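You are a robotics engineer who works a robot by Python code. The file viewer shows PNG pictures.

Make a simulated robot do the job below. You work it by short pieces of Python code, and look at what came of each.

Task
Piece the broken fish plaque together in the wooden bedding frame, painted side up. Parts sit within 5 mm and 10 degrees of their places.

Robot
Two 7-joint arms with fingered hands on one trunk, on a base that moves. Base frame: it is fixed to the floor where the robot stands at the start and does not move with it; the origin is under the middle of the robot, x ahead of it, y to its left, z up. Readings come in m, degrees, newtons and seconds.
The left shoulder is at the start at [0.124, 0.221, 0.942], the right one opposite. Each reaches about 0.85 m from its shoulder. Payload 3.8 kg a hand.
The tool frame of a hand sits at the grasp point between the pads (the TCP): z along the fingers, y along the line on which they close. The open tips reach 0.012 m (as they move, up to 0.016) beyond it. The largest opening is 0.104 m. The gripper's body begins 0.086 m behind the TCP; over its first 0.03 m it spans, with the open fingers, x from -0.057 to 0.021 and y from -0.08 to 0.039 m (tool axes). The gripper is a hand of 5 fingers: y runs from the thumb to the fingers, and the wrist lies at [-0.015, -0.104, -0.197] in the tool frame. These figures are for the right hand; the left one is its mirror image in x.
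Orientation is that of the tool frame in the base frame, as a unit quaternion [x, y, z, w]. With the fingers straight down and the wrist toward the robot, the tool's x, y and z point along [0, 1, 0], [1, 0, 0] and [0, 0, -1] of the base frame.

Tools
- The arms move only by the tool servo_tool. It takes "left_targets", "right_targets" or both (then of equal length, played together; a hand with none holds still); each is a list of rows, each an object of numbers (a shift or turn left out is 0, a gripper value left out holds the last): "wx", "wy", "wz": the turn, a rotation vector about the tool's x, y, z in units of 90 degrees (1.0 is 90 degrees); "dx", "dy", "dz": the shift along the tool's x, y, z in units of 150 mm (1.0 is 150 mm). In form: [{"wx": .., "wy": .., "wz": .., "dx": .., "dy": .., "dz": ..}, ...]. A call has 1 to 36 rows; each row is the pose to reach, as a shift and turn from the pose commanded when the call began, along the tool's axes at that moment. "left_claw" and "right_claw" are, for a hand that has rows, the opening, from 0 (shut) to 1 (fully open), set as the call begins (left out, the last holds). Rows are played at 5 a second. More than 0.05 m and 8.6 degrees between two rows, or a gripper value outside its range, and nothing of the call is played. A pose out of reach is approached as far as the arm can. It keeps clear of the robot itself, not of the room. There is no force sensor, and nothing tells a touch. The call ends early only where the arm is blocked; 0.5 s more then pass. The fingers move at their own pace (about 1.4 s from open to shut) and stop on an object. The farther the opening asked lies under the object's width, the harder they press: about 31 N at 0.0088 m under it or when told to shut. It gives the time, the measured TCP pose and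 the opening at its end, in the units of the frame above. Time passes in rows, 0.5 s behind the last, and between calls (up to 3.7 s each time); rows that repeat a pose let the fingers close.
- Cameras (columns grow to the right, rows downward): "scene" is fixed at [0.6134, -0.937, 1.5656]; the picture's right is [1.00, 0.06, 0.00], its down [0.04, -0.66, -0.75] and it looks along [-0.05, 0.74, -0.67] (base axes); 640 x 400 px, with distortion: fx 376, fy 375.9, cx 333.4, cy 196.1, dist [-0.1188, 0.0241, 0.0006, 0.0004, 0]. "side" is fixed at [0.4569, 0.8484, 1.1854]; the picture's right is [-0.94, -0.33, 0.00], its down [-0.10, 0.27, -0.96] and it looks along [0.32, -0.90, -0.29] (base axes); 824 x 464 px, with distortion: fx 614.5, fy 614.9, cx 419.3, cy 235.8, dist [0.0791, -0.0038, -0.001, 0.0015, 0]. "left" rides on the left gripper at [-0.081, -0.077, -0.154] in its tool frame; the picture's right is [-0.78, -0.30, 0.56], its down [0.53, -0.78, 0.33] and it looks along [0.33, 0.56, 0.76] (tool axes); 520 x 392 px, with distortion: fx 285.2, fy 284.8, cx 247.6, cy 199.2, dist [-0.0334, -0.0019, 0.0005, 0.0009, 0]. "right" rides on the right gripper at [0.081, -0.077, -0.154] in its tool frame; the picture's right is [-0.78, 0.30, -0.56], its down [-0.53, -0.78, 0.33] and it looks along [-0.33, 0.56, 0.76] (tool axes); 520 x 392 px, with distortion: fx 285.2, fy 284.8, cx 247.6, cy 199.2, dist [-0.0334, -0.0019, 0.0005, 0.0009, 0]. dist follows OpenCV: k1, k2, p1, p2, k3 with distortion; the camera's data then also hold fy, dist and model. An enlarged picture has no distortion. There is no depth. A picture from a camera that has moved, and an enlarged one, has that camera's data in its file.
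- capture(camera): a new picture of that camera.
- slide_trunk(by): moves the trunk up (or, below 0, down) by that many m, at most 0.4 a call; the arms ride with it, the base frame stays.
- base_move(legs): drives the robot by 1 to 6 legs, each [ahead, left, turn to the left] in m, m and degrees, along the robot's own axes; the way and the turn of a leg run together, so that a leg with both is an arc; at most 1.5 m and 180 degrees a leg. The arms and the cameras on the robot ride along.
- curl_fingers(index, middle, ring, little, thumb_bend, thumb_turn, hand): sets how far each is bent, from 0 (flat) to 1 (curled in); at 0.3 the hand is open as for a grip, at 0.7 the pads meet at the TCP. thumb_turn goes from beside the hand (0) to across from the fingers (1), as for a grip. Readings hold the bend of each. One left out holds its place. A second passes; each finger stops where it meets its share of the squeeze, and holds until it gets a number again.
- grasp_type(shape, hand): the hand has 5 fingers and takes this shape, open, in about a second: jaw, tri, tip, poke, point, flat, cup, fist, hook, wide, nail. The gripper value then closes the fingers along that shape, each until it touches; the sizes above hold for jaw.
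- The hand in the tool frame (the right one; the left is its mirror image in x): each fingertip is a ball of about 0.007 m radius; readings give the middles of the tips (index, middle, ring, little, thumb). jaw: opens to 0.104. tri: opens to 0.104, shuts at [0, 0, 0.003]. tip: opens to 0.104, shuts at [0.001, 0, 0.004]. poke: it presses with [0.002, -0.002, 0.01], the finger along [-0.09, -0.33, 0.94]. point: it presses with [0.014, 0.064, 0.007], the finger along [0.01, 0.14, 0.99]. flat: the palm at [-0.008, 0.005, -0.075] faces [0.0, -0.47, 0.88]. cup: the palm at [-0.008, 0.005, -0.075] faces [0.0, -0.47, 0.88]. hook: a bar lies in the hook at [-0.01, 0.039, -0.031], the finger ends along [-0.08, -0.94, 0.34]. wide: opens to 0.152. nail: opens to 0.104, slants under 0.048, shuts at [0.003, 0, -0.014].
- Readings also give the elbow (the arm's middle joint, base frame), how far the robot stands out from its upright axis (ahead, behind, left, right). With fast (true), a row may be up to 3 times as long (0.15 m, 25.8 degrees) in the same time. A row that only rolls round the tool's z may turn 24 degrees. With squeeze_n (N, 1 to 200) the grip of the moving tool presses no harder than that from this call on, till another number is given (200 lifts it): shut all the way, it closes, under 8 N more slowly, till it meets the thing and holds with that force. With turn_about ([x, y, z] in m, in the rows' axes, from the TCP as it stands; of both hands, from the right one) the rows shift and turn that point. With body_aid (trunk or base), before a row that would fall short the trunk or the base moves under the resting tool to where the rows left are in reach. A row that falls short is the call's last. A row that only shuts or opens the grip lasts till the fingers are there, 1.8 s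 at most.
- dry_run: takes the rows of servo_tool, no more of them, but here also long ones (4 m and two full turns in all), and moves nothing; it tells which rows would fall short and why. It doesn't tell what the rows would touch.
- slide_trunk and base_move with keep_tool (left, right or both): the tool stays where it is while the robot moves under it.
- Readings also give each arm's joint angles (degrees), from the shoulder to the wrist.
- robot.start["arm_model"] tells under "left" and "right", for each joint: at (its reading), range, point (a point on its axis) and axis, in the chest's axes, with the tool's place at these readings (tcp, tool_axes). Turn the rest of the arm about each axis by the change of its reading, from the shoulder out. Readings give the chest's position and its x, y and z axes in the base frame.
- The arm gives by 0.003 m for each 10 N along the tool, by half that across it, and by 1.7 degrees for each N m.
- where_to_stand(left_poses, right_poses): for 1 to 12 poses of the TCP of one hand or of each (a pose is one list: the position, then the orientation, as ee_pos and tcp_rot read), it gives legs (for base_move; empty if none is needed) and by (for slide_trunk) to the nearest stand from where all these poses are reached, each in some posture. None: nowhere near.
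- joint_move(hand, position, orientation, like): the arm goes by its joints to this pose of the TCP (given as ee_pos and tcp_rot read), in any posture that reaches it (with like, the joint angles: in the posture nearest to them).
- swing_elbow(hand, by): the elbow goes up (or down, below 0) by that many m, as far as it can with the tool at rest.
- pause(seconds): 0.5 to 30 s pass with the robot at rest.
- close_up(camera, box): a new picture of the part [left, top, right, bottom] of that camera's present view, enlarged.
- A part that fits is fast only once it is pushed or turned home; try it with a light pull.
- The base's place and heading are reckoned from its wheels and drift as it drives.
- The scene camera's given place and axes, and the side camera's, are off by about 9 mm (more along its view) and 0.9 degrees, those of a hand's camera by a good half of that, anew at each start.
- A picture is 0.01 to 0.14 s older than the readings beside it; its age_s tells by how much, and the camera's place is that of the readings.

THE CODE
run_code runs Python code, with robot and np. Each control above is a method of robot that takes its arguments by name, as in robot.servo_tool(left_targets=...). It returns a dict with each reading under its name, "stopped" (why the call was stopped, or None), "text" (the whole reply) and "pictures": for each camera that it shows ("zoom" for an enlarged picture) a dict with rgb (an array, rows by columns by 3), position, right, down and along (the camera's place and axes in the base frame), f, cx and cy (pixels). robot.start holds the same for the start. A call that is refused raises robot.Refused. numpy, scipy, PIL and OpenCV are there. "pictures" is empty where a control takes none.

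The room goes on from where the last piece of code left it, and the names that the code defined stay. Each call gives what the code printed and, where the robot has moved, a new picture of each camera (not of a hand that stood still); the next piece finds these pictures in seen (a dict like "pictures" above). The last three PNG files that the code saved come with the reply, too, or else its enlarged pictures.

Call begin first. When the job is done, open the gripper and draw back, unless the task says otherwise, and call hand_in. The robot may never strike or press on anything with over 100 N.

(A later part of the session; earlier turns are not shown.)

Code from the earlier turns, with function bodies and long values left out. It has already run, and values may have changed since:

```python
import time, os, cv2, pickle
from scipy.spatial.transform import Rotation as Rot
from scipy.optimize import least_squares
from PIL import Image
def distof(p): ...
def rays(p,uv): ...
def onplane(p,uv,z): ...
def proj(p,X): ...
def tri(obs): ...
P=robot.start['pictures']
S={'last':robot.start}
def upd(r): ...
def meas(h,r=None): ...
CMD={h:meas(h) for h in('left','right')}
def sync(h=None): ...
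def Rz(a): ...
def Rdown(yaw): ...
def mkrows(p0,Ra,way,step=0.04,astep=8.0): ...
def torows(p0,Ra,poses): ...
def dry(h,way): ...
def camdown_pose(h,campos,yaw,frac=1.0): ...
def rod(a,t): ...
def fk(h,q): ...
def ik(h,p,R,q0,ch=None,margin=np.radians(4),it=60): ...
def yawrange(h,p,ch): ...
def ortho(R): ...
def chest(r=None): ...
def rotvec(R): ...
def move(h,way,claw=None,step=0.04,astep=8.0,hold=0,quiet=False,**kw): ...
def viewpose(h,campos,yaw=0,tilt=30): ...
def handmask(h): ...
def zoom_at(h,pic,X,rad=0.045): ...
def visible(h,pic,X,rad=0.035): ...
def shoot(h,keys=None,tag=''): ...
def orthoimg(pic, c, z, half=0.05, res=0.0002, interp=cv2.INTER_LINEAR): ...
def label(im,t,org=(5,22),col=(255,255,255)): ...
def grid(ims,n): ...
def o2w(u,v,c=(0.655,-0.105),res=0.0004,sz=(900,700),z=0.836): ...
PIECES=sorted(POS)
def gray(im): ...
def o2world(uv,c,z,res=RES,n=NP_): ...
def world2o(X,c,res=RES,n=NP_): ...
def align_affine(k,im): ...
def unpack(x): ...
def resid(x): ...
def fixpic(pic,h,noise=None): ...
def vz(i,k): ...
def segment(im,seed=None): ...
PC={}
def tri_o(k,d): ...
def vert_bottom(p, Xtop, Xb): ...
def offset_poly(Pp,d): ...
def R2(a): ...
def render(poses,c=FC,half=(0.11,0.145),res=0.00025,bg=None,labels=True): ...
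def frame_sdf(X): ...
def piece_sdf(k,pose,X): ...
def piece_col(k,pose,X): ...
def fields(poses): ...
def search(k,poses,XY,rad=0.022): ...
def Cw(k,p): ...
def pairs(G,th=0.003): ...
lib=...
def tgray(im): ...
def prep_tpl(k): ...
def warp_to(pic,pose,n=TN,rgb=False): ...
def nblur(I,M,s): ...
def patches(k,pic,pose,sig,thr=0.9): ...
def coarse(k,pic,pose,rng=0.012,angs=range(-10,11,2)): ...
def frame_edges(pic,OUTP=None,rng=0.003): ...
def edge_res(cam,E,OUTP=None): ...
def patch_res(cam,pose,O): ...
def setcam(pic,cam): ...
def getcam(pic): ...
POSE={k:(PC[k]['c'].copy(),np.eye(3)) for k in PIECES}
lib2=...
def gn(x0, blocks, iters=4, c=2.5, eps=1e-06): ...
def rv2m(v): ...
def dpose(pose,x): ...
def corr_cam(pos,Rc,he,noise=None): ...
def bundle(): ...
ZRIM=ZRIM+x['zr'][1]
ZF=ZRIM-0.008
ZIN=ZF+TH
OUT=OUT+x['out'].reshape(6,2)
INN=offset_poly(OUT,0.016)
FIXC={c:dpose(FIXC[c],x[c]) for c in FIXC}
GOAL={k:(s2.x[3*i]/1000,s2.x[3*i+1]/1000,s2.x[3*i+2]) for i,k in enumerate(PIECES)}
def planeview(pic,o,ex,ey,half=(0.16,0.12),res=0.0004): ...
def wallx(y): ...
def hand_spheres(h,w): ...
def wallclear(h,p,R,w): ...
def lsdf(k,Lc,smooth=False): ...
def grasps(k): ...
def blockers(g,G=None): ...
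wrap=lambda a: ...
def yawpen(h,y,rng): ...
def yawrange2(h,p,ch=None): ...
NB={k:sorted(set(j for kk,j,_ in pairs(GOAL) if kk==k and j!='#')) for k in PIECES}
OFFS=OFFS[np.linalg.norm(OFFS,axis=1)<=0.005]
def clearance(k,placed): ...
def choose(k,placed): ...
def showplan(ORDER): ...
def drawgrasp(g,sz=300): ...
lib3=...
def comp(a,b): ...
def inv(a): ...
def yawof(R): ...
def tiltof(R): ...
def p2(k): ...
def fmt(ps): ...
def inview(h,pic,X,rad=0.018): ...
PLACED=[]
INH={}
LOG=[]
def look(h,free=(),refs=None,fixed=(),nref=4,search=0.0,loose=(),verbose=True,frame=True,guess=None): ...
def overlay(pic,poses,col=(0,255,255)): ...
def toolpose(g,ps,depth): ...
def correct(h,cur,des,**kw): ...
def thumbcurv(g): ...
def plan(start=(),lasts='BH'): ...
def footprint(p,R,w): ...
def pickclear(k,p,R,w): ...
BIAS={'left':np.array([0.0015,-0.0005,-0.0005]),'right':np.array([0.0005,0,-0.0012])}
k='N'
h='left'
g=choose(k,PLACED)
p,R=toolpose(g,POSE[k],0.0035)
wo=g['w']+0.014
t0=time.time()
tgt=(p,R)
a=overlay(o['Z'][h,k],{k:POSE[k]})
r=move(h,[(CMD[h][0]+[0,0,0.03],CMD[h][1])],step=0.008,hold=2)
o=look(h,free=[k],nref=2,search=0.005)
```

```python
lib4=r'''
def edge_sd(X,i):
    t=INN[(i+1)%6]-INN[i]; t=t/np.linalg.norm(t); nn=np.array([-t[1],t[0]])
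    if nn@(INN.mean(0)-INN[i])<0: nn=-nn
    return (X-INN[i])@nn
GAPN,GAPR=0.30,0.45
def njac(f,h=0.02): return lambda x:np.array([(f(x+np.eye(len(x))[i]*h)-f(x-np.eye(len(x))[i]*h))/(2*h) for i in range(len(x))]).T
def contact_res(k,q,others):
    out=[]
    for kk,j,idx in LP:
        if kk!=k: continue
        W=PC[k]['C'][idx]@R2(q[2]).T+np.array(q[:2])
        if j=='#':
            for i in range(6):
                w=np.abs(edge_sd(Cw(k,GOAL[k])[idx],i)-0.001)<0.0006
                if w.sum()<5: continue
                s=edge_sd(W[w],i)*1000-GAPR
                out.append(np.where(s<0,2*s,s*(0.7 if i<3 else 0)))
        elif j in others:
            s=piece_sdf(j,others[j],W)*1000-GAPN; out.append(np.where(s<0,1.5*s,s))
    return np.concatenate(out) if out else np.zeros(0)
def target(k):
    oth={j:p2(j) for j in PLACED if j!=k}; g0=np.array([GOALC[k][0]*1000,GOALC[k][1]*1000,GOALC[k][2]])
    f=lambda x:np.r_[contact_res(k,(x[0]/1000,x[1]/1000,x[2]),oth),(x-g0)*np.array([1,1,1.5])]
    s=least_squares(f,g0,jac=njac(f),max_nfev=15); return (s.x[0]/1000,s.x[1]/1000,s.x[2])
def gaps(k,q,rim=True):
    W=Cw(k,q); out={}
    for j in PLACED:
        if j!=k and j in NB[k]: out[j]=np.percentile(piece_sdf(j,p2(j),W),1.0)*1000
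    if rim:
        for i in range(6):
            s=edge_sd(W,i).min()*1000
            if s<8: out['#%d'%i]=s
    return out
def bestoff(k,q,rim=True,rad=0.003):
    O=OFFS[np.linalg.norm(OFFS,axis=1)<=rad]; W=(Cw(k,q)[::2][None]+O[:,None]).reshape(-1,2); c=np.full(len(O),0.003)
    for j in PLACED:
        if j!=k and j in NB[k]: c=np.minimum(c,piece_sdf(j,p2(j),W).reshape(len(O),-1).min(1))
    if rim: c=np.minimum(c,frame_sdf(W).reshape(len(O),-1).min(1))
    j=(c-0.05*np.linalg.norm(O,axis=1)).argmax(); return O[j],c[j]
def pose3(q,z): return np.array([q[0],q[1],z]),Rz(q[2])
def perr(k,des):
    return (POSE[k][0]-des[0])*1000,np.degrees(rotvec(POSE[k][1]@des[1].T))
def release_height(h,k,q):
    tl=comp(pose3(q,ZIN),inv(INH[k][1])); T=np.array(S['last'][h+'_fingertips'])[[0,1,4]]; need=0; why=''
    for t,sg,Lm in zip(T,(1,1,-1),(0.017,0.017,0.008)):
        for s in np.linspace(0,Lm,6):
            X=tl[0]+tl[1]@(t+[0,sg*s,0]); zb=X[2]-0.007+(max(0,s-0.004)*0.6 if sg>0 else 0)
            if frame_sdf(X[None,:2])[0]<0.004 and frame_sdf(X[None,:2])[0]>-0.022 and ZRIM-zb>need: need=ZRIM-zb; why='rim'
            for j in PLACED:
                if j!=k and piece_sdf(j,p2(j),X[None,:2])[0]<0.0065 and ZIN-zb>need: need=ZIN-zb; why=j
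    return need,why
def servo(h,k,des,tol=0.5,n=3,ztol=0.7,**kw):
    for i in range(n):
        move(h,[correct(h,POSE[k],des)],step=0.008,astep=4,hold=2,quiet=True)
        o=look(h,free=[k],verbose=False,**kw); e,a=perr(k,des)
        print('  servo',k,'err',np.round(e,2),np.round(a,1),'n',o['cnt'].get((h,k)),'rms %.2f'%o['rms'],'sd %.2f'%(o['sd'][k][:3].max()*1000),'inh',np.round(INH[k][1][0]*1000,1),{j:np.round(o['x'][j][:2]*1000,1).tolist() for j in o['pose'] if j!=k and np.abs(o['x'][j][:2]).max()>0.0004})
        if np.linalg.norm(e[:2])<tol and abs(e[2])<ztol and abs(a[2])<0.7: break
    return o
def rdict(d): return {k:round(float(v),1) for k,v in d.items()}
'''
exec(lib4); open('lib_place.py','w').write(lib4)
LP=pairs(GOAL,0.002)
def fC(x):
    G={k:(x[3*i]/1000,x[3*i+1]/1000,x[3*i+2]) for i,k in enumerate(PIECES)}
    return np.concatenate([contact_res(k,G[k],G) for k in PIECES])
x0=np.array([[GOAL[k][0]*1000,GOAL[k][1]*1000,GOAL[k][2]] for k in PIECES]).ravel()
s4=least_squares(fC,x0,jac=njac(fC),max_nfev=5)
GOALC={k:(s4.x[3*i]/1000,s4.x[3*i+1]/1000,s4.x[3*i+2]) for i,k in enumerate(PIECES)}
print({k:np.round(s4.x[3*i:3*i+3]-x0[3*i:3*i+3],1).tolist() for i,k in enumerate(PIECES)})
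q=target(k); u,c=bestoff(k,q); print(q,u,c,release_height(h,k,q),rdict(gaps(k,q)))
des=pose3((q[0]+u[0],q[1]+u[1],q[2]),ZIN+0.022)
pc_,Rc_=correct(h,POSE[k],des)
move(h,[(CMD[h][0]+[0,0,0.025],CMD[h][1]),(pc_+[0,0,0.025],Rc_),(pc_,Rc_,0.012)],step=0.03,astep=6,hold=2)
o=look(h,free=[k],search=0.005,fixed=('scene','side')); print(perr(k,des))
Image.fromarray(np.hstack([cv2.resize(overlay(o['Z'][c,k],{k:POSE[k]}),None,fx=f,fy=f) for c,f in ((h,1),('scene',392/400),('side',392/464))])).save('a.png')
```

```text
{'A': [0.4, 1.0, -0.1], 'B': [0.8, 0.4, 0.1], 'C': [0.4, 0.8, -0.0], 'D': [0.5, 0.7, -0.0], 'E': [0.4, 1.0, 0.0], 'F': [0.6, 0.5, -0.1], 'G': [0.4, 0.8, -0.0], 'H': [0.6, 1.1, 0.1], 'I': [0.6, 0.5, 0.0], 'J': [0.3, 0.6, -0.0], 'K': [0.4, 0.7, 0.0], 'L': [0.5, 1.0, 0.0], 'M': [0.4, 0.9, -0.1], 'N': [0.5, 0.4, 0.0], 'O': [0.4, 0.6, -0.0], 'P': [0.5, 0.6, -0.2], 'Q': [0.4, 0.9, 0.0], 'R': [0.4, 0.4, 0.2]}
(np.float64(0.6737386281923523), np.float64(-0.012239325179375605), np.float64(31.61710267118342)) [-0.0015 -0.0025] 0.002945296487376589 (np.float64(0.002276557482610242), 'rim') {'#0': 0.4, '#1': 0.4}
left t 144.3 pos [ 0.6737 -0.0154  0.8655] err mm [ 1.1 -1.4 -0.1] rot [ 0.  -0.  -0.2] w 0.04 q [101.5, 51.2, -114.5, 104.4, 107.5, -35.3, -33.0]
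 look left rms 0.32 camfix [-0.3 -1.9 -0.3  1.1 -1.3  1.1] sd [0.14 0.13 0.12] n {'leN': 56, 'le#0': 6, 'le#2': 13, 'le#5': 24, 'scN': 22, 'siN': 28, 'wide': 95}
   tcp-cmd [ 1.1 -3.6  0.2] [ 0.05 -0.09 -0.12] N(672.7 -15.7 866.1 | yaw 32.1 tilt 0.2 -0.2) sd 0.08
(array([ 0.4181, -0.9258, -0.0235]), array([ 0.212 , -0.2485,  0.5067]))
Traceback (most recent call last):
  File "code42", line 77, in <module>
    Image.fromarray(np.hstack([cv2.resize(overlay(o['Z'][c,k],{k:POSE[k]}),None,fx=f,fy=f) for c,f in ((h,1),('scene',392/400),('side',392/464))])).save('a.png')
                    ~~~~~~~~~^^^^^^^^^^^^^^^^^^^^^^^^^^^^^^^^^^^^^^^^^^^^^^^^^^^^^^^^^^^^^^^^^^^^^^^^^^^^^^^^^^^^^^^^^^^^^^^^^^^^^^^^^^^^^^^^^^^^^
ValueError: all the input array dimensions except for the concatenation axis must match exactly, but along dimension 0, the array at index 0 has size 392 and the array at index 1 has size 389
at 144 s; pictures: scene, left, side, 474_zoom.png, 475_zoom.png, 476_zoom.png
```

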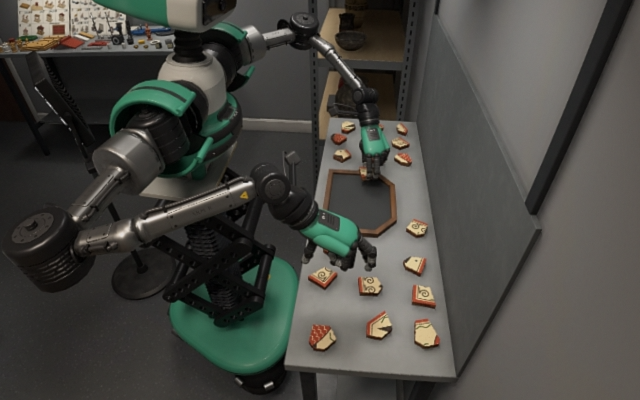

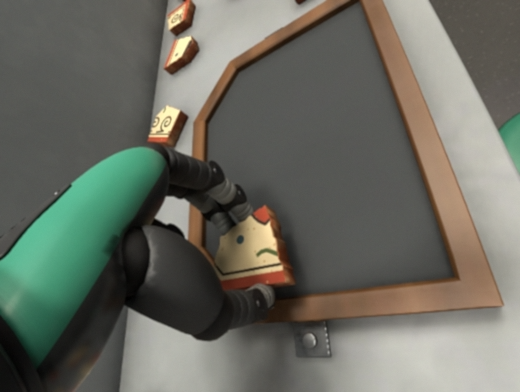

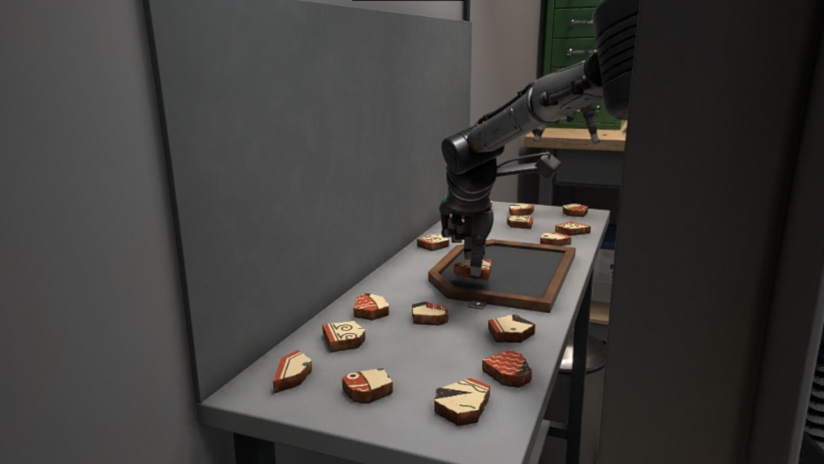

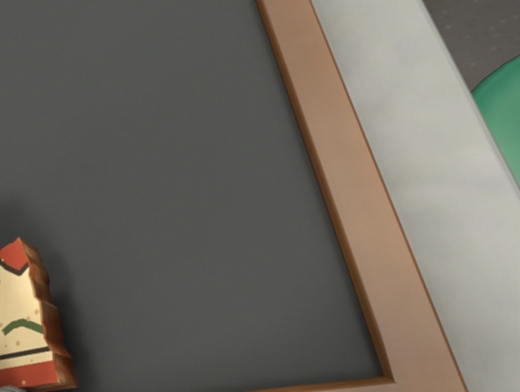

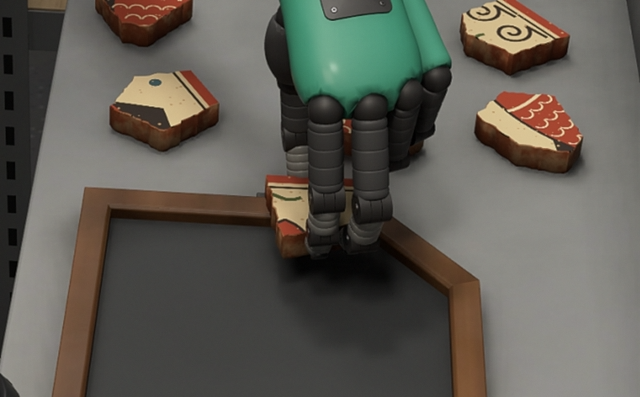

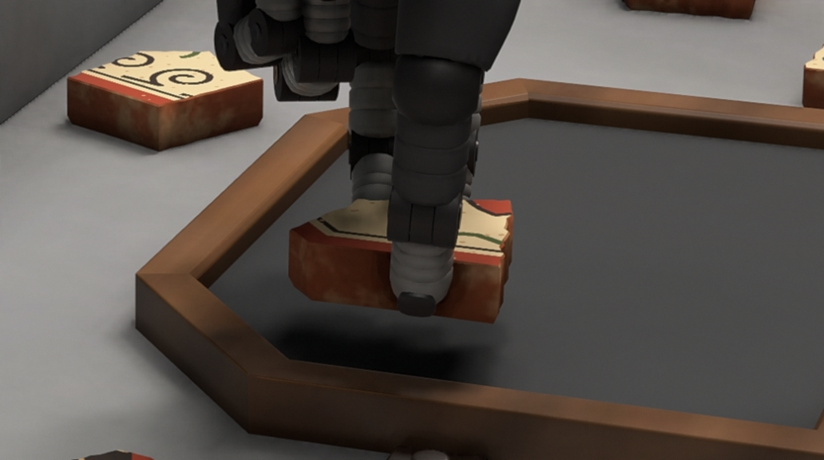

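```python
def hs(ims,H=392): return np.hstack([cv2.resize(im,(int(im.shape[1]*H/im.shape[0]),H),interpolation=cv2.INTER_AREA) for im in ims])
Zs=o['Z']; pj=POSE[k]
o=look(h,free=[k]); print(perr(k,des))
for kk,z in o['Z'].items():
    if kk[1][0]=='#':
        E=frame_edges(z)
        if E is not None: rr=edge_res(getcam(z),E)/E[3]*1000; print(kk,[(int(e),int((E[0]==e).sum()),round(float(np.median(rr[E[0]==e])),2)) for e in set(E[0])])
E=frame_edges(o['wide']); rr=edge_res(getcam(o['wide']),E)/E[3]*1000; print('wide',[(int(e),int((E[0]==e).sum()),round(float(np.median(rr[E[0]==e])),2)) for e in set(E[0])])
for c in('scene','side'):
    z=Zs[c,k]; O=patches(k,z,POSE[k],1.5); x,sd=gn({'a':np.zeros(2)},[(lambda a:patch_res(getcam(z),(POSE[k][0]+np.r_[a,0],POSE[k][1]),O),['a'],True)]); print(c,x['a']*1000)
    E=frame_edges(z)
    if E is not None: rr=edge_res(getcam(z),E)/E[3]*1000; print([(int(e),int((E[0]==e).sum()),round(float(np.median(rr[E[0]==e])),2)) for e in set(E[0])])
im=o['wide']['rgb'].copy(); im=cv2.resize(im,None,fx=2,fy=2)
for poly,zz_ in((OUT,ZRIM),(INN,ZF)):
    X=np.concatenate([np.linspace(poly[i],poly[(i+1)%6],20) for i in range(6)]); cv2.polylines(im,[np.round((proj(o['wide'],np.c_[X,np.full(len(X),zz_)])*2+0.5)*16).astype(np.int32)],True,(0,255,0),1,cv2.LINE_AA,4)
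Image.fromarray(im).save('a.png')
```

```text
look left rms 0.37 camfix [-0.2 -0.8 -0.4 -0.4 -0.5  0.9] sd [0.2  0.35 0.21] n {'leN': 56, 'le#0': 6, 'le#2': 13, 'le#5': 25, 'wide': 94}
   tcp-cmd [ 1.2 -2.8  0.2] [-0.04 -0.04 -0.13] N(672.7 -14.8 866.1 | yaw 32.1 tilt 0.1 -0.2) sd 0.27
(array([ 0.4447, -0.0986, -0.0415]), array([ 0.1303, -0.154 ,  0.4804]))
('left', '#00.25') [(5, 16, -0.03)]
('left', '#00.75') [(2, 6, 0.06)]
('left', '#20.75') [(2, 9, 0.04), (3, 4, -0.37)]
('left', '#50.75') [(5, 25, -0.01)]
wide [(2, 14, 0.36), (3, 15, 0.25), (4, 21, 0.18), (5, 44, 0.11)]
scene [ 0.0221 -1.1566]
[(0, 19, -0.05), (1, 13, 0.02), (2, 17, 0.18), (5, 32, 0.05)]
side [-0.038  -1.0009]
[(0, 6, 0.2), (1, 15, 0.02), (2, 29, -0.05), (3, 4, -0.01), (4, 17, 0.04)]
at 144 s; pictures: a.png
```

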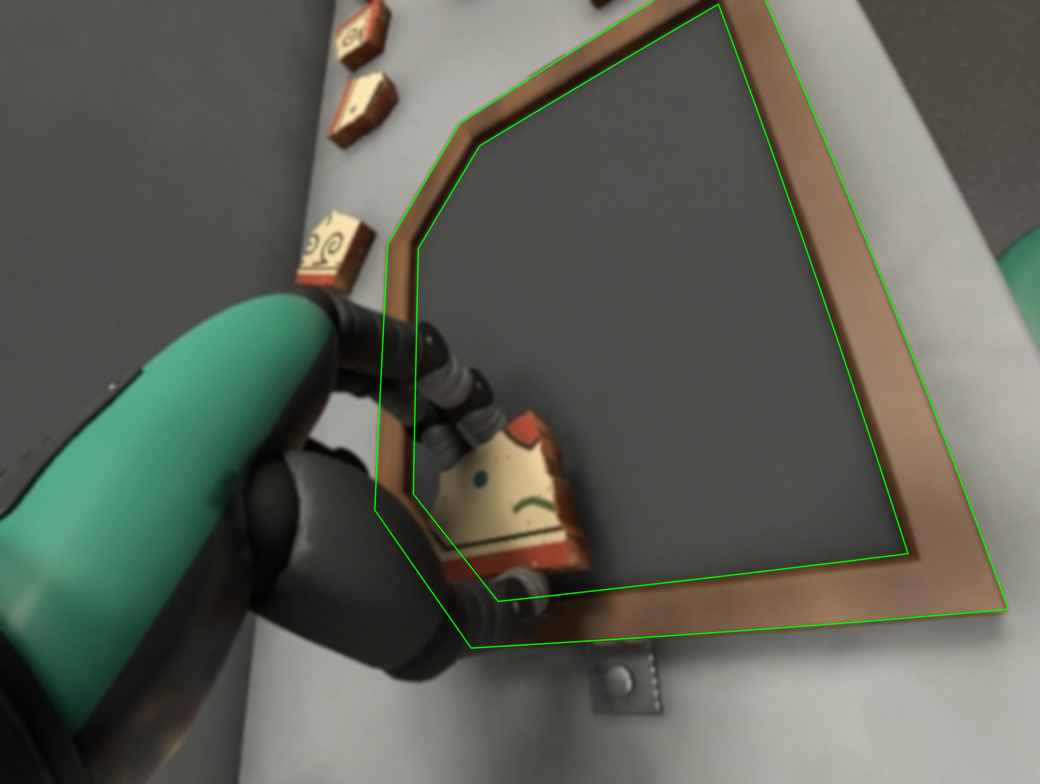

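```python
lib=lib.replace("if -0.005<off<0.04: continue","if -0.002<off<(0.04 if pic.get('dist') is not None else 0.01): continue"); exec(lib); exec(lib2)
_keep=(PLACED,INH,LOG)
lib3=lib3.replace("[0.0006]*3+[0.0011]*3","[0.0008]*3+[0.0012]*3").replace("PLACED=[]; INH={}; LOG=[]\n",""); exec(lib3)
FX=('scene','side')
o=look(h,free=[k],fixed=FX)
zr=ZIN+0.0028
o=servo(h,k,pose3((q[0]+u[0],q[1]+u[1],q[2]),zr),tol=1.2,n=2,fixed=FX)
o=servo(h,k,pose3(q,zr),tol=0.5,n=3,fixed=FX)
print(rdict(gaps(k,p2(k))))
Image.fromarray(hs([overlay(o['Z'][c,k],{k:POSE[k]}) for c in (h,'scene','side')])).save('a.png')
```

```text
look left rms 0.33 camfix [-0.4 -1.9 -0.4  1.1 -1.4  1.2] sd [0.14 0.13 0.12] n {'leN': 56, 'le#0': 6, 'le#2': 14, 'le#5': 24, 'scN': 22, 'siN': 29, 'wide': 95}
   tcp-cmd [ 1.1 -3.6  0.2] [ 0.05 -0.09 -0.11] N(672.6 -15.7 866.1 | yaw 32.1 tilt 0.2 -0.3) sd 0.08
  servo N err [-0.33  1.97  1.8 ] [ 0.8 -1.1  1.1] n 57 rms 0.32 sd 0.08 inh [-0.7 -2.6 -0.7] {}
  servo N err [-0.01 -0.12  2.07] [-0.9 -0.3 -0.3] n 58 rms 0.28 sd 0.08 inh [-0.7 -3.4 -0.5] {}
  servo N err [-0.9  -1.96  1.29] [1.1 0.4 1.3] n 58 rms 0.27 sd 0.08 inh [-1.2 -2.4 -0.7] {}
  servo N err [-0.64 -1.52  1.67] [0.6 0.1 1.9] n 58 rms 0.38 sd 0.06 inh [-1.9 -2.1 -0.8] {}
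  servo N err [-0.53 -0.86  1.82] [ 0.4  0.6 -0. ] n 58 rms 0.29 sd 0.06 inh [-2.1 -1.5 -0.8] {}
{'#0': 1.3, '#1': 1.3}
at 149 s; pictures: scene, left, side, a.png
```

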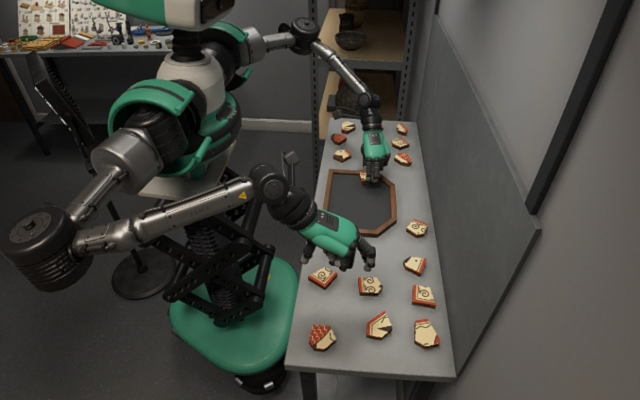

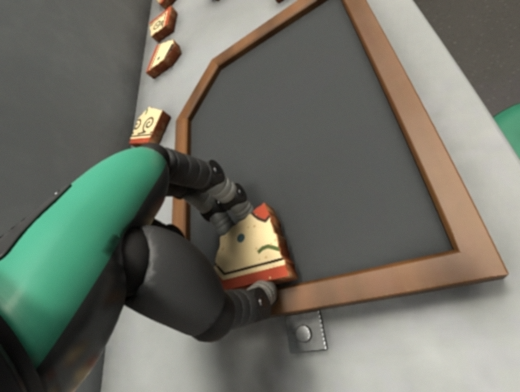

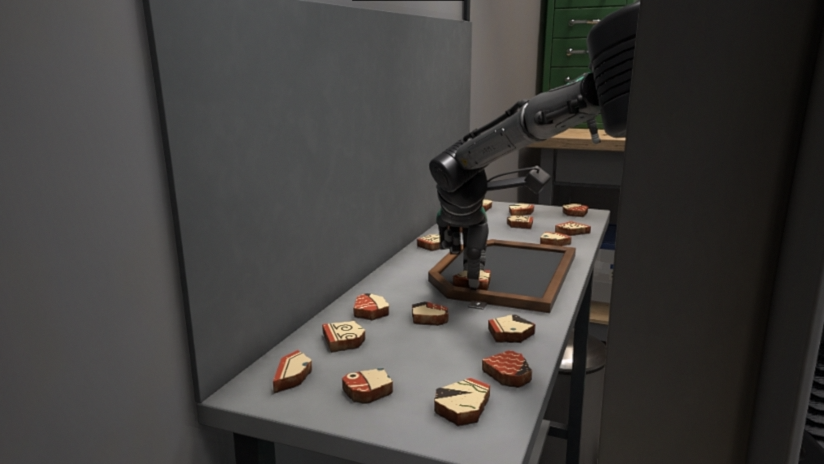

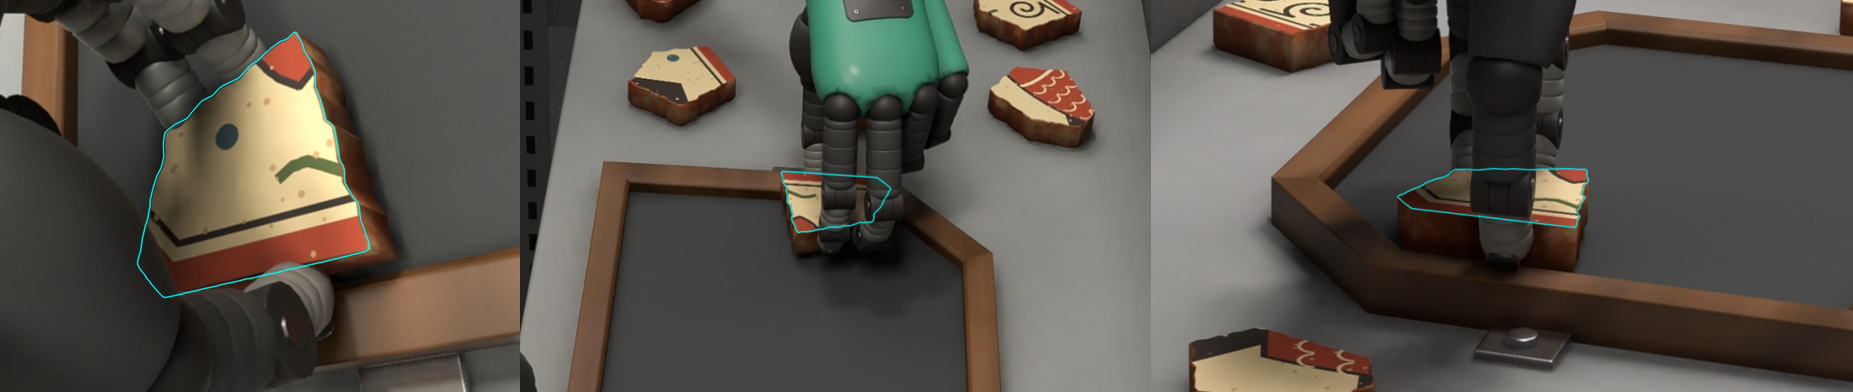

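```python
print((o['tcp'][0]-CMD[h][0])*1000,np.degrees(rotvec(o['tcp'][1]@CMD[h][1].T)),S['last']['left_fingertips'])
e0=np.array([0.0011,-0.0033,0.0002])
move(h,[(o['tcp'][0]-e0+[0,0,0.0005],o['tcp'][1])],hold=2)
o=look(h,free=[k],fixed=FX); print(perr(k,pose3(q,ZIN)),S['last']['left_fingertips'],INH[k][1][0]*1000)
T=np.array(S['last']['left_fingertips']); print(o['tcp'][0]+T@o['tcp'][1].T,ZRIM)
uv=proj(setcam(P['side'],FIXC['side']),o['tcp'][0]+o['tcp'][1]@T[4])[0]
z=robot.close_up(camera='side',box=[int(uv[0]-35),int(uv[1]-20),int(uv[0]+35),int(uv[1]+20)])['pictures']['zoom']
Image.fromarray(np.clip(z['rgb']*2.0,0,255).astype(np.uint8)).save('a.png')
```

```text
[ 0.09   -4.982   8.3268] [0.6426 0.1609 0.3715] [[-0.0094, 0.0269, 0.0035], [0.0093, 0.0255, 0.0049], [0.0245, -0.0045, -0.0663], [0.0369, -0.006, -0.0697], [-0.0033, -0.0275, 0.002]]
left t 149.3 pos [ 0.6765 -0.013   0.8475] err mm [ 2.  -2.2 -0.8] rot [0.1 0.1 0. ] w 0.041 q [96.3, 50.3, -111.6, 99.2, 114.5, -37.7, -44.7]
 look left rms 0.39 camfix [-0.8 -0.6  0.9  0.  -1.2  0.7] sd [0.15 0.1  0.12] n {'leN': 60, 'le#0': 24, 'le#2': 13, 'le#5': 27, 'scN': 18, 'siN': 32, 'wide': 87}
   tcp-cmd [ 0.7 -2.5  0.2] [0.1  0.04 0.07] N(674.5 -11.4 849.1 | yaw 27.8 tilt -0.6 2.0) sd 0.06
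(array([0.7695, 0.8581, 4.9639]), array([-0.667 ,  2.0059, -3.8196])) [[-0.0094, 0.0269, 0.0035], [0.0087, 0.0268, 0.0037], [0.0245, -0.0045, -0.0663], [0.0369, -0.006, -0.0697], [0.0021, -0.0289, 0.0022]] [-0.241  -2.0116 -0.668 ]
[[ 0.6722 -0.0417  0.8455]
 [ 0.6898 -0.0374  0.8451]
 [ 0.6985 -0.0022  0.9144]
 [ 0.7102  0.0021  0.9177]
 [ 0.6706  0.0153  0.8458]] 0.8361552612508979
at 149 s; pictures: scene, side, a.png
```

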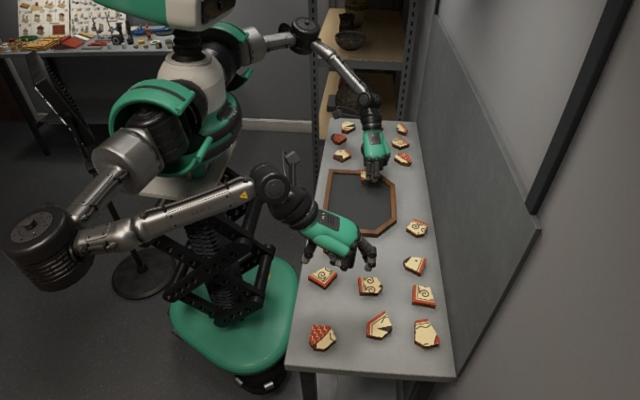

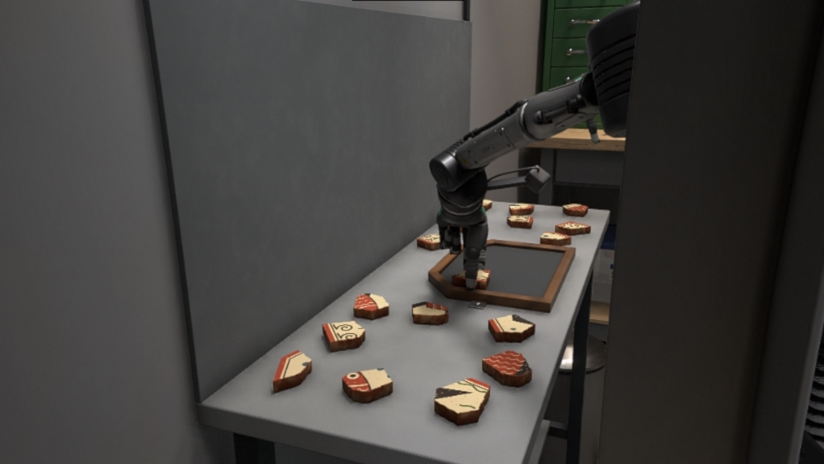

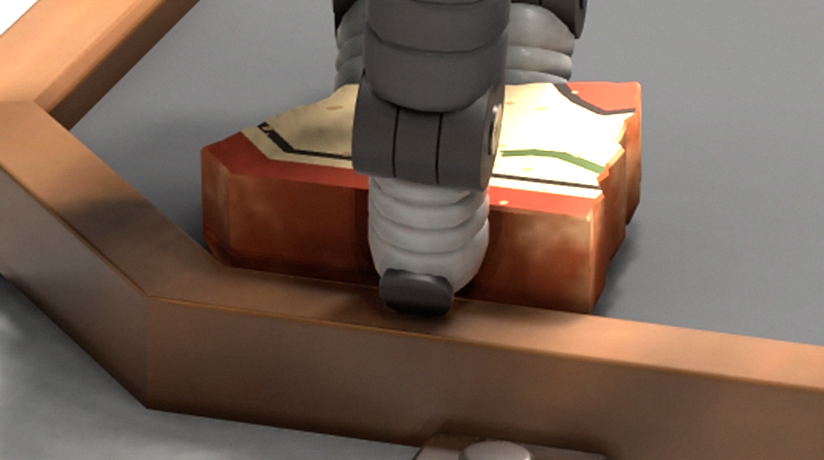

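```python
lib5=r'''
ZLOW=0.012
def release_height(h,k,q):
    tl=comp(pose3(q,ZIN),inv(INH[k][1])); T=np.array(S['last'][h+'_fingertips'])[[0,1,4]]; need=0; why=''
    for t,sg,Lm in zip(T,(1,1,-1),(0.018,0.018,0.009)):
        for s in np.linspace(0,Lm,7):
            X=tl[0]+tl[1]@np.array([t[0],t[1]+sg*s,ZLOW]); zb=X[2]+(max(0,s-0.008)*0.6 if sg>0 else 0)
            f=frame_sdf(X[None,:2])[0]
            if -0.022<f<0.004 and ZRIM-zb>need: need=ZRIM-zb; why='rim'
            for j in PLACED:
                if j!=k and piece_sdf(j,p2(j),X[None,:2])[0]<0.0065 and ZIN-zb>need: need=ZIN-zb; why=j
    return need,why
EF={}
def setfree(h):
    t=S['look']['tcp']; EF[h]=(t[0]-CMD[h][0],t[1]@CMD[h][1].T)
def servo(h,k,des,tol=0.5,n=3,ztol=0.7,cap=0.0015,**kw):
    for i in range(n):
        tl=comp(des,inv(INH[k][1])); base=tl[0]-EF[h][0]
        pc,Rc=correct(h,POSE[k],des); d=(pc-base)*(0.5 if i==0 else 0.8)
        d[:2]*=min(1,cap/max(1e-9,np.linalg.norm(d[:2]))); d[2]=np.clip(d[2],-0.001,0.002)
        move(h,[(base+d,EF[h][1].T@tl[1])],step=0.006,astep=4,hold=2,quiet=True)
        o=look(h,free=[k],verbose=False,**kw); e,a=perr(k,des)
        print('  servo',k,'err',np.round(e,1),np.round(a,1),'n',[o['cnt'].get((c,k)) for c in (h,'scene','side')],'rms %.2f'%o['rms'],'sd %.2f'%(o['sd'][k][:3].max()*1000),'defl',np.round((o['tcp'][0]-CMD[h][0]-EF[h][0])*1000,1),'inh',np.round(INH[k][1][0]*1000,1),{j:np.round(o['x'][j][:2]*1000,1).tolist() for j in o['pose'] if j!=k and np.abs(o['x'][j][:2]).max()>0.0004})
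        if np.linalg.norm(e[:2])<tol and abs(e[2])<ztol and abs(a[2])<0.8: break
    return o
'''
exec(lib5)
setfree(h); need,why=release_height(h,k,q); print(need,why)
zr=ZIN+need+0.0008
o=servo(h,k,pose3((q[0]+u[0]*0.5,q[1]+u[1]*0.5,q[2]),zr),tol=1.0,n=2,fixed=FX)
o=servo(h,k,pose3(q,zr),tol=0.5,n=3,fixed=FX)
print(rdict(gaps(k,p2(k))))
```

```text
0.005042436887414348 rim
  servo N err [-0.6  0.8 -1. ] [-0.1 -1.1  0.2] n [58, 21, 27] rms 0.32 sd 0.08 defl [-0.3  0.2 -0.7] inh [-0.4 -2.7 -0.5] {}
  servo N err [-1.   0.1  0.3] [-0.5 -0.1  1.7] n [60, 22, 29] rms 0.28 sd 0.07 defl [-0.4  0.6 -0.2] inh [-1.2 -2.7 -0.4] {}
  servo N err [ 0.2  0.1 -0. ] [-0.  -0.1 -0. ] n [57, 21, 31] rms 0.52 sd 0.06 defl [ 0.   0.4 -0.1] inh [-1.2 -2.6 -0.4] {}
{'#0': 0.3, '#1': 0.1}
at 152 s; pictures: scene, side, 573_zoom.png, 574_zoom.png, 575_zoom.png
```

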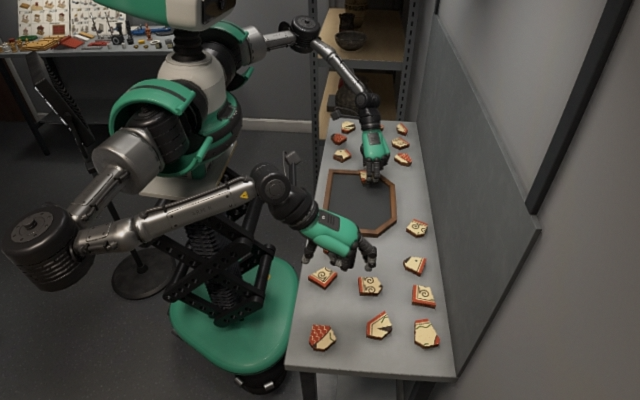

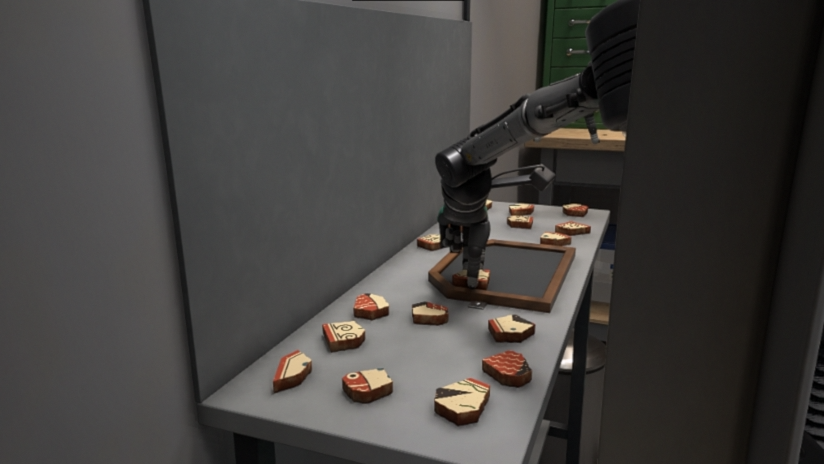

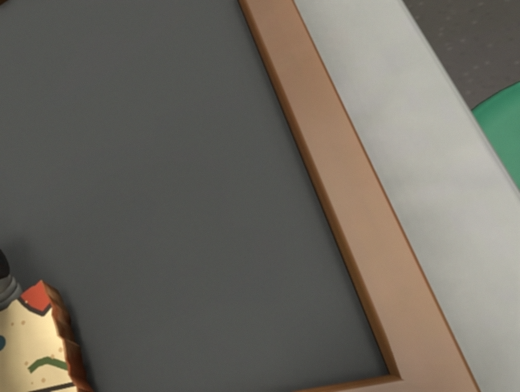

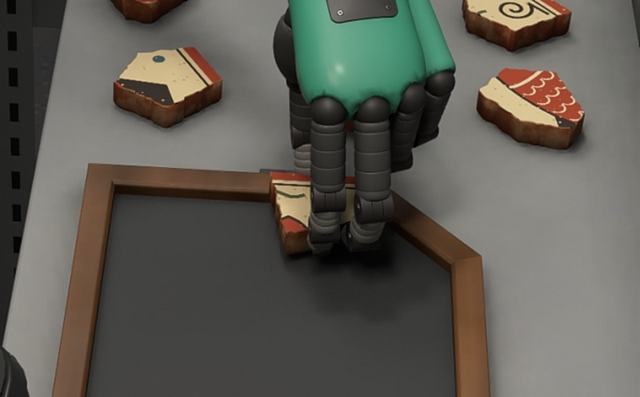

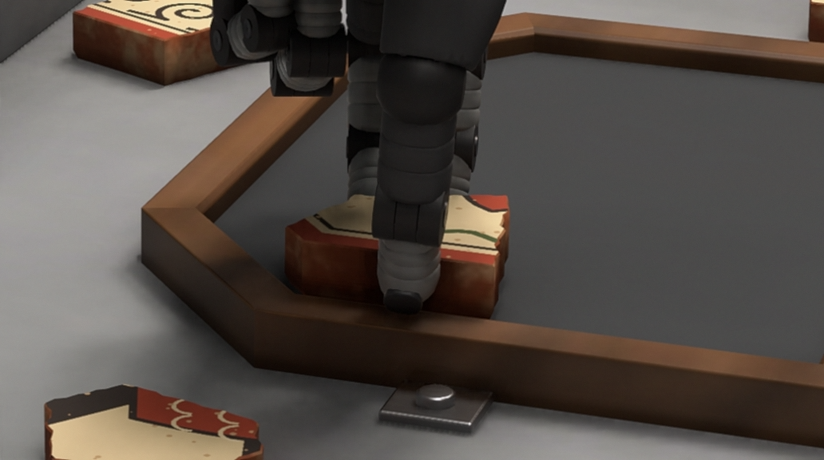

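```python
def release(h,k,q,extra=0.012,up=0.035,z=None):
    w=S['last'][h+'_gripper_width']
    move(h,[CMD[h]],claw=(w+extra)/0.104,hold=3,quiet=True)
    INH.pop(k,None); POSE[k]=pose3(p2(k),z or ZIN)
    move(h,[(CMD[h][0]+[0,0,up],CMD[h][1])],step=0.01,hold=2,quiet=True)
    o=look(h,free=[k],search=0.005,fixed=FX if z is None else ())
    print('  released',k,perr(k,pose3(q,z or ZIN)))
    return o
o=release(h,k,q); PLACED.append(k); print(rdict(gaps(k,p2(k))))
Image.fromarray(hs([overlay(o['Z'][c,k],{k:POSE[k]}) for c in (h,'scene','side')])).save('a.png')
```

```text
look left rms 0.30 camfix [-0.5 -0.9  0.2  0.1 -1.6  0.8] sd [0.15 0.14 0.12] n {'leN': 62, 'le#0': 8, 'le#2': 11, 'le#5': 25, 'scN': 39, 'siN': 67, 'wide': 105}
   tcp-cmd [ 2.9 -3.4 -0.7] [ 0.15 -0.01  0.03] N(673.1 -12.4 844.2 | yaw 32.1 tilt 0.0 0.0) sd 0.06
  released N (array([-0.6722, -0.1994,  0.0344]), array([0.0141, 0.0002, 0.4983]))
{'#0': 0.5, '#1': 1.0}
at 155 s; pictures: scene, left, side, a.png
```

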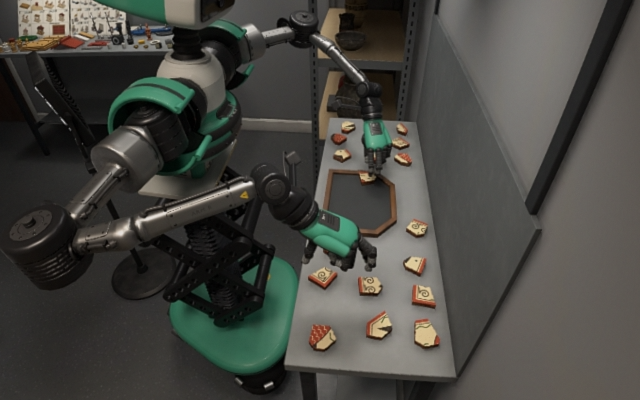

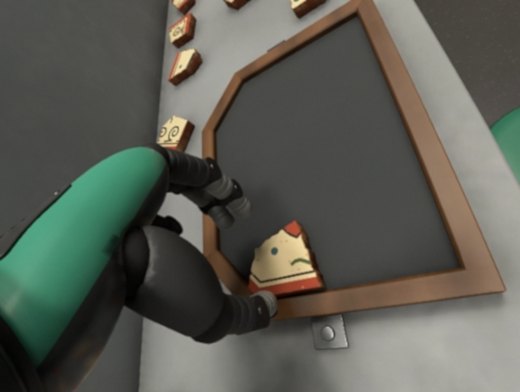

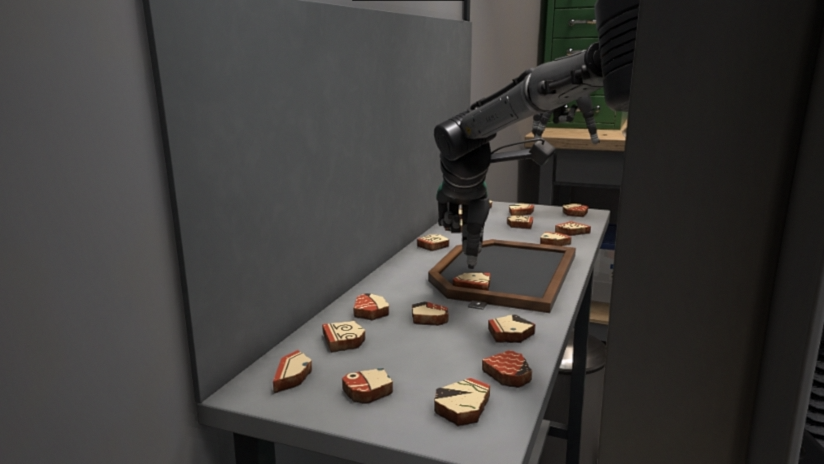

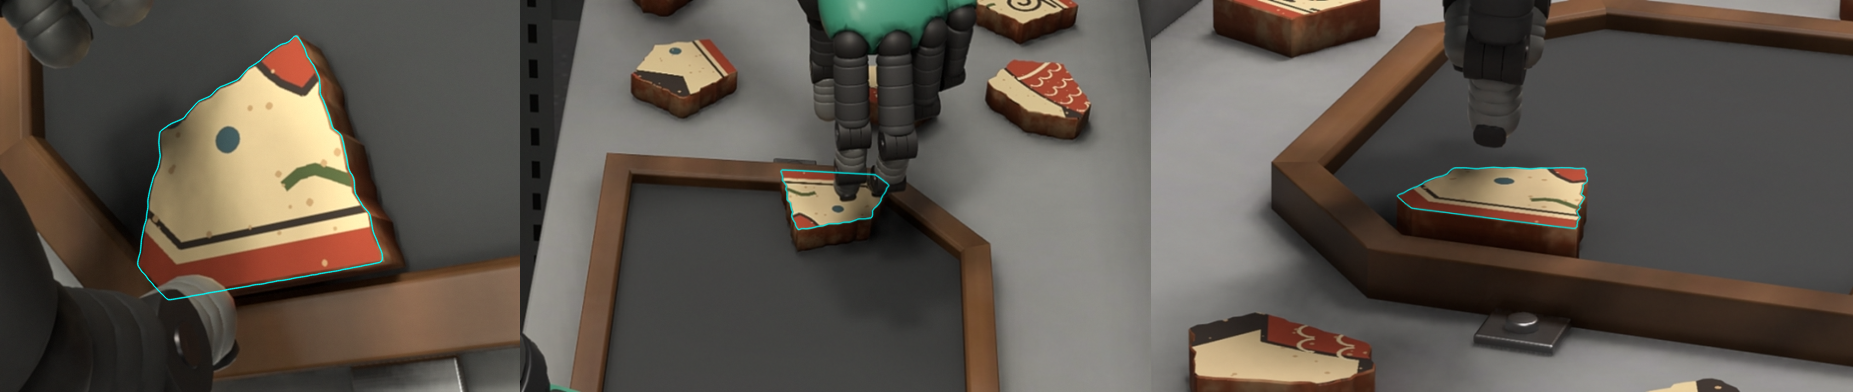

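```python
move(h,[(CMD[h][0]+[0,0,0.04],CMD[h][1]),((0.70,0.25,0.93),Rdown(-10))],hold=1)
r=upd(robot.grasp_type(shape='poke',hand='left')); print(r['left_fingertips'],r['left_bend'])
p,R=meas('left'); uv=proj(P['side'],p)[0]
zs=setcam(robot.close_up(camera='side',box=[int(uv[0]-150),int(uv[1]-160),int(uv[0]+200),int(uv[1]+30)])['pictures']['zoom'],FIXC['side'])
im=planeview(zs,p+R@np.array([0.0,0,-0.05]),-R[:,1],R[:,2],(0.11,0.08),0.0003); im=np.clip(im*1.6,0,255).astype(np.uint8)
for yy in range(-100,101,20):
    u_=int(im.shape[1]/2-yy/0.3); cv2.line(im,(u_,0),(u_,im.shape[0]),(0,200,200),1); cv2.putText(im,str(yy),(u_+2,12),0,0.45,(255,255,0),1)
for zz_ in range(-120,21,20):
    v=int(im.shape[0]/2+(zz_+50)/0.3); cv2.line(im,(0,v),(im.shape[1],v),(0,200,200),1); cv2.putText(im,str(zz_),(2,v-2),0,0.45,(255,255,0),1)
Image.fromarray(im).save('a.png')
```

```text
left t 157.7 pos [0.7034 0.2488 0.9295] err mm [ 3.4 -1.2 -0.5] rot [-0.1  0.1  0. ] w 0.0514 q [110.4, 84.2, -113.8, 109.1, 75.8, -45.1, 20.8]
[[-0.0019, 0.0065, 0.0059], [0.0091, -0.0027, -0.0455], [0.0245, -0.0071, -0.0517], [0.0397, -0.0096, -0.0548], [-0.0099, 0.0014, -0.0388]] [0.68, 0.92, 0.93, 0.92, 1.0, 0.95]
at 159 s; pictures: scene, left, side, a.png
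```

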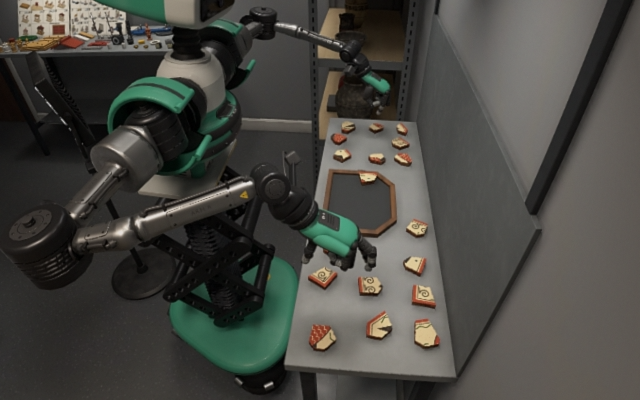

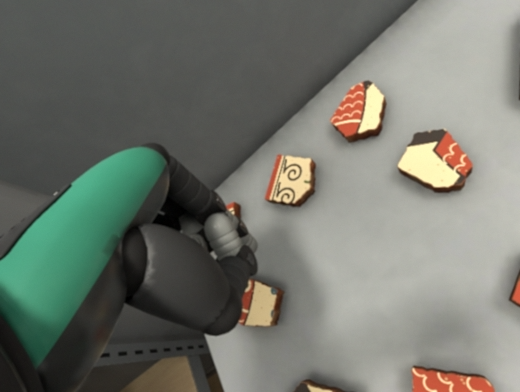

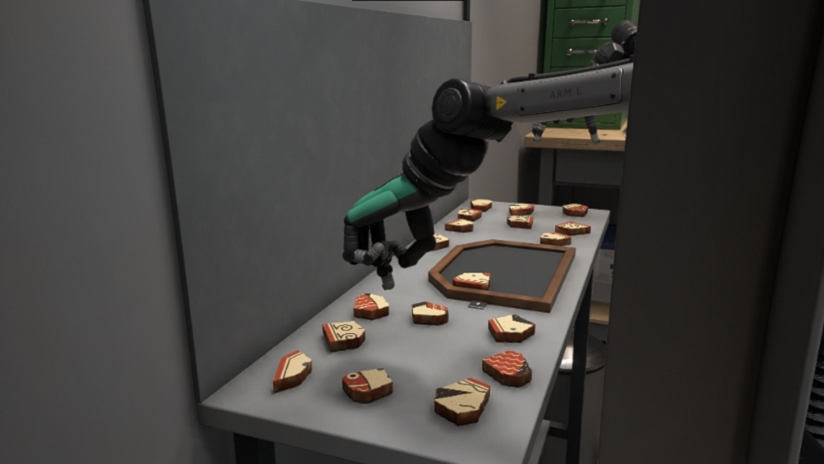

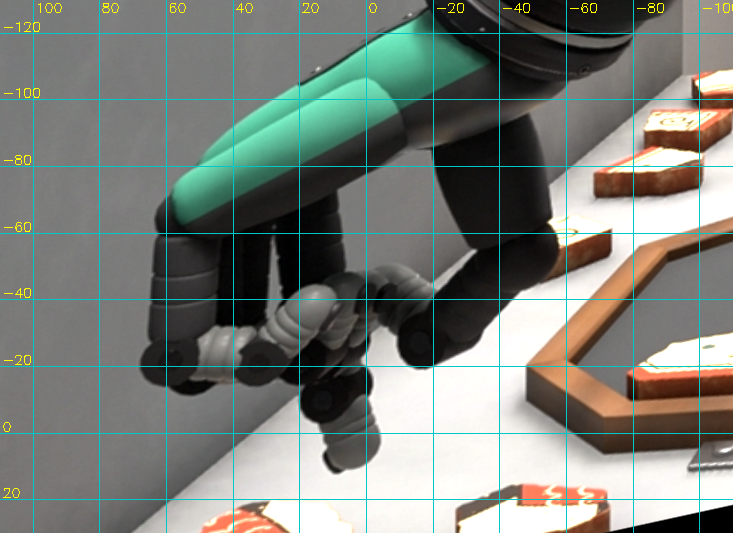

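```python
lib6=r'''
def Rtilt(yaw,tilt): return Rdown(yaw)@Rot.from_euler('x',tilt,degrees=True).as_matrix()
def tipc(h):
    return np.array([-0.002 if h=='left' else 0.002,0.005,0.0042])
def drag(h,k,d,yaw=0,tilt=-18,press=0.0012,at=(0,0)):
    R=Rtilt(yaw,tilt); c=POSE[k][0]+np.r_[at,0]; P_=lambda dz:c+[0,0,0.007+dz]-R@tipc(h)
    move(h,[(P_(0.045),R),(P_(0.012)-BIAS[h],R,0.012)],hold=2,quiet=True)
    print(' tip',S['last'][h+'_fingertips'][0],'q',S['last'][h+'_joint angles'])
    o=look(h,loose=[k],nref=3); e=o['tcp'][0]-CMD[h][0]
    move(h,[(P_(-press)-e,R,0.004)],hold=2,quiet=True)
    o=look(h,refs=[j for j in o['pose'] if j!=k] or None,loose=[k],verbose=False); print(' defl',(o['tcp'][0]-CMD[h][0]-e)*1000,S['last'][h+'_fingertips'][0])
    move(h,[(CMD[h][0]+np.r_[d,0],R,0.005)],hold=2,quiet=True)
    move(h,[(CMD[h][0]+[0,0,0.05],R,0.012)],hold=1,quiet=True)
    POSE[k]=(POSE[k][0]+np.r_[d,0]*0.9,POSE[k][1])
    return o
'''
exec(lib6)
print(dry('left',[(POSE['R'][0]+[0,0,0.012],Rtilt(0,-18))])['text'])
o=drag('left','R',(-0.022,0))
r=upd(robot.grasp_type(shape='tri',hand='left'))
move('left',[viewpose('left',(0.70,0.29,1.08),0,10)],claw=0.5,hold=2)
o=look('left',loose=['R'],search=0.024)
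Image.fromarray(overlay(o['Z']['left','R'],{'R':POSE['R']})).save('a.png')
```

```text
every row is in reach
left fingertips at the last pose, as now bent (base frame): [[0.815, 0.301, 0.845], [0.791, 0.312, 0.891], [0.785, 0.328, 0.896], [0.782, 0.342, 0.899], [0.797, 0.293, 0.886]]
 tip [-0.0034, 0.0008, 0.003] q [89.2, 73.3, -109.2, 88.7, 36.5, -16.5, 60.2]
 look left rms 0.28 camfix [ 0.  -0.2  0.1  0.5 -0.5 -0. ] sd [0.22 0.26 0.16] n {'leR': 28, 'leQ': 92}
   tcp-cmd [ 2.3 -2.5  0.6] [-0.17  0.05 -0.17] R(805.6 305.2 836.2 | yaw -0.2 tilt 0.0 0.0) sd 0.25
 defl [ 0.9628 -0.0867  1.412 ] [-0.0014, 0.0001, 0.0021]
left t 168.2 pos [0.7512 0.3697 0.9147] err mm [ 2.1 -1.3 -0.3] rot [-0.1 -0.2 -0.1] w 0.0511 q [105.9, 71.2, -112.3, 75.1, 95.0, -51.2, 3.3]
 look left rms 0.24 camfix [-0.1  0.1  0.4  1.   0.1  0.5] sd [0.24 0.24 0.11] n {'leR': 63, 'leO': 67, 'leQ': 93}
   tcp-cmd [ 2.4 -1.1  0.6] [ 0.   -0.2  -0.02] R(800.9 304.7 836.2 | yaw -0.8 tilt -0.0 0.1) sd 0.15
at 168 s; pictures: scene, left, side, a.png
```

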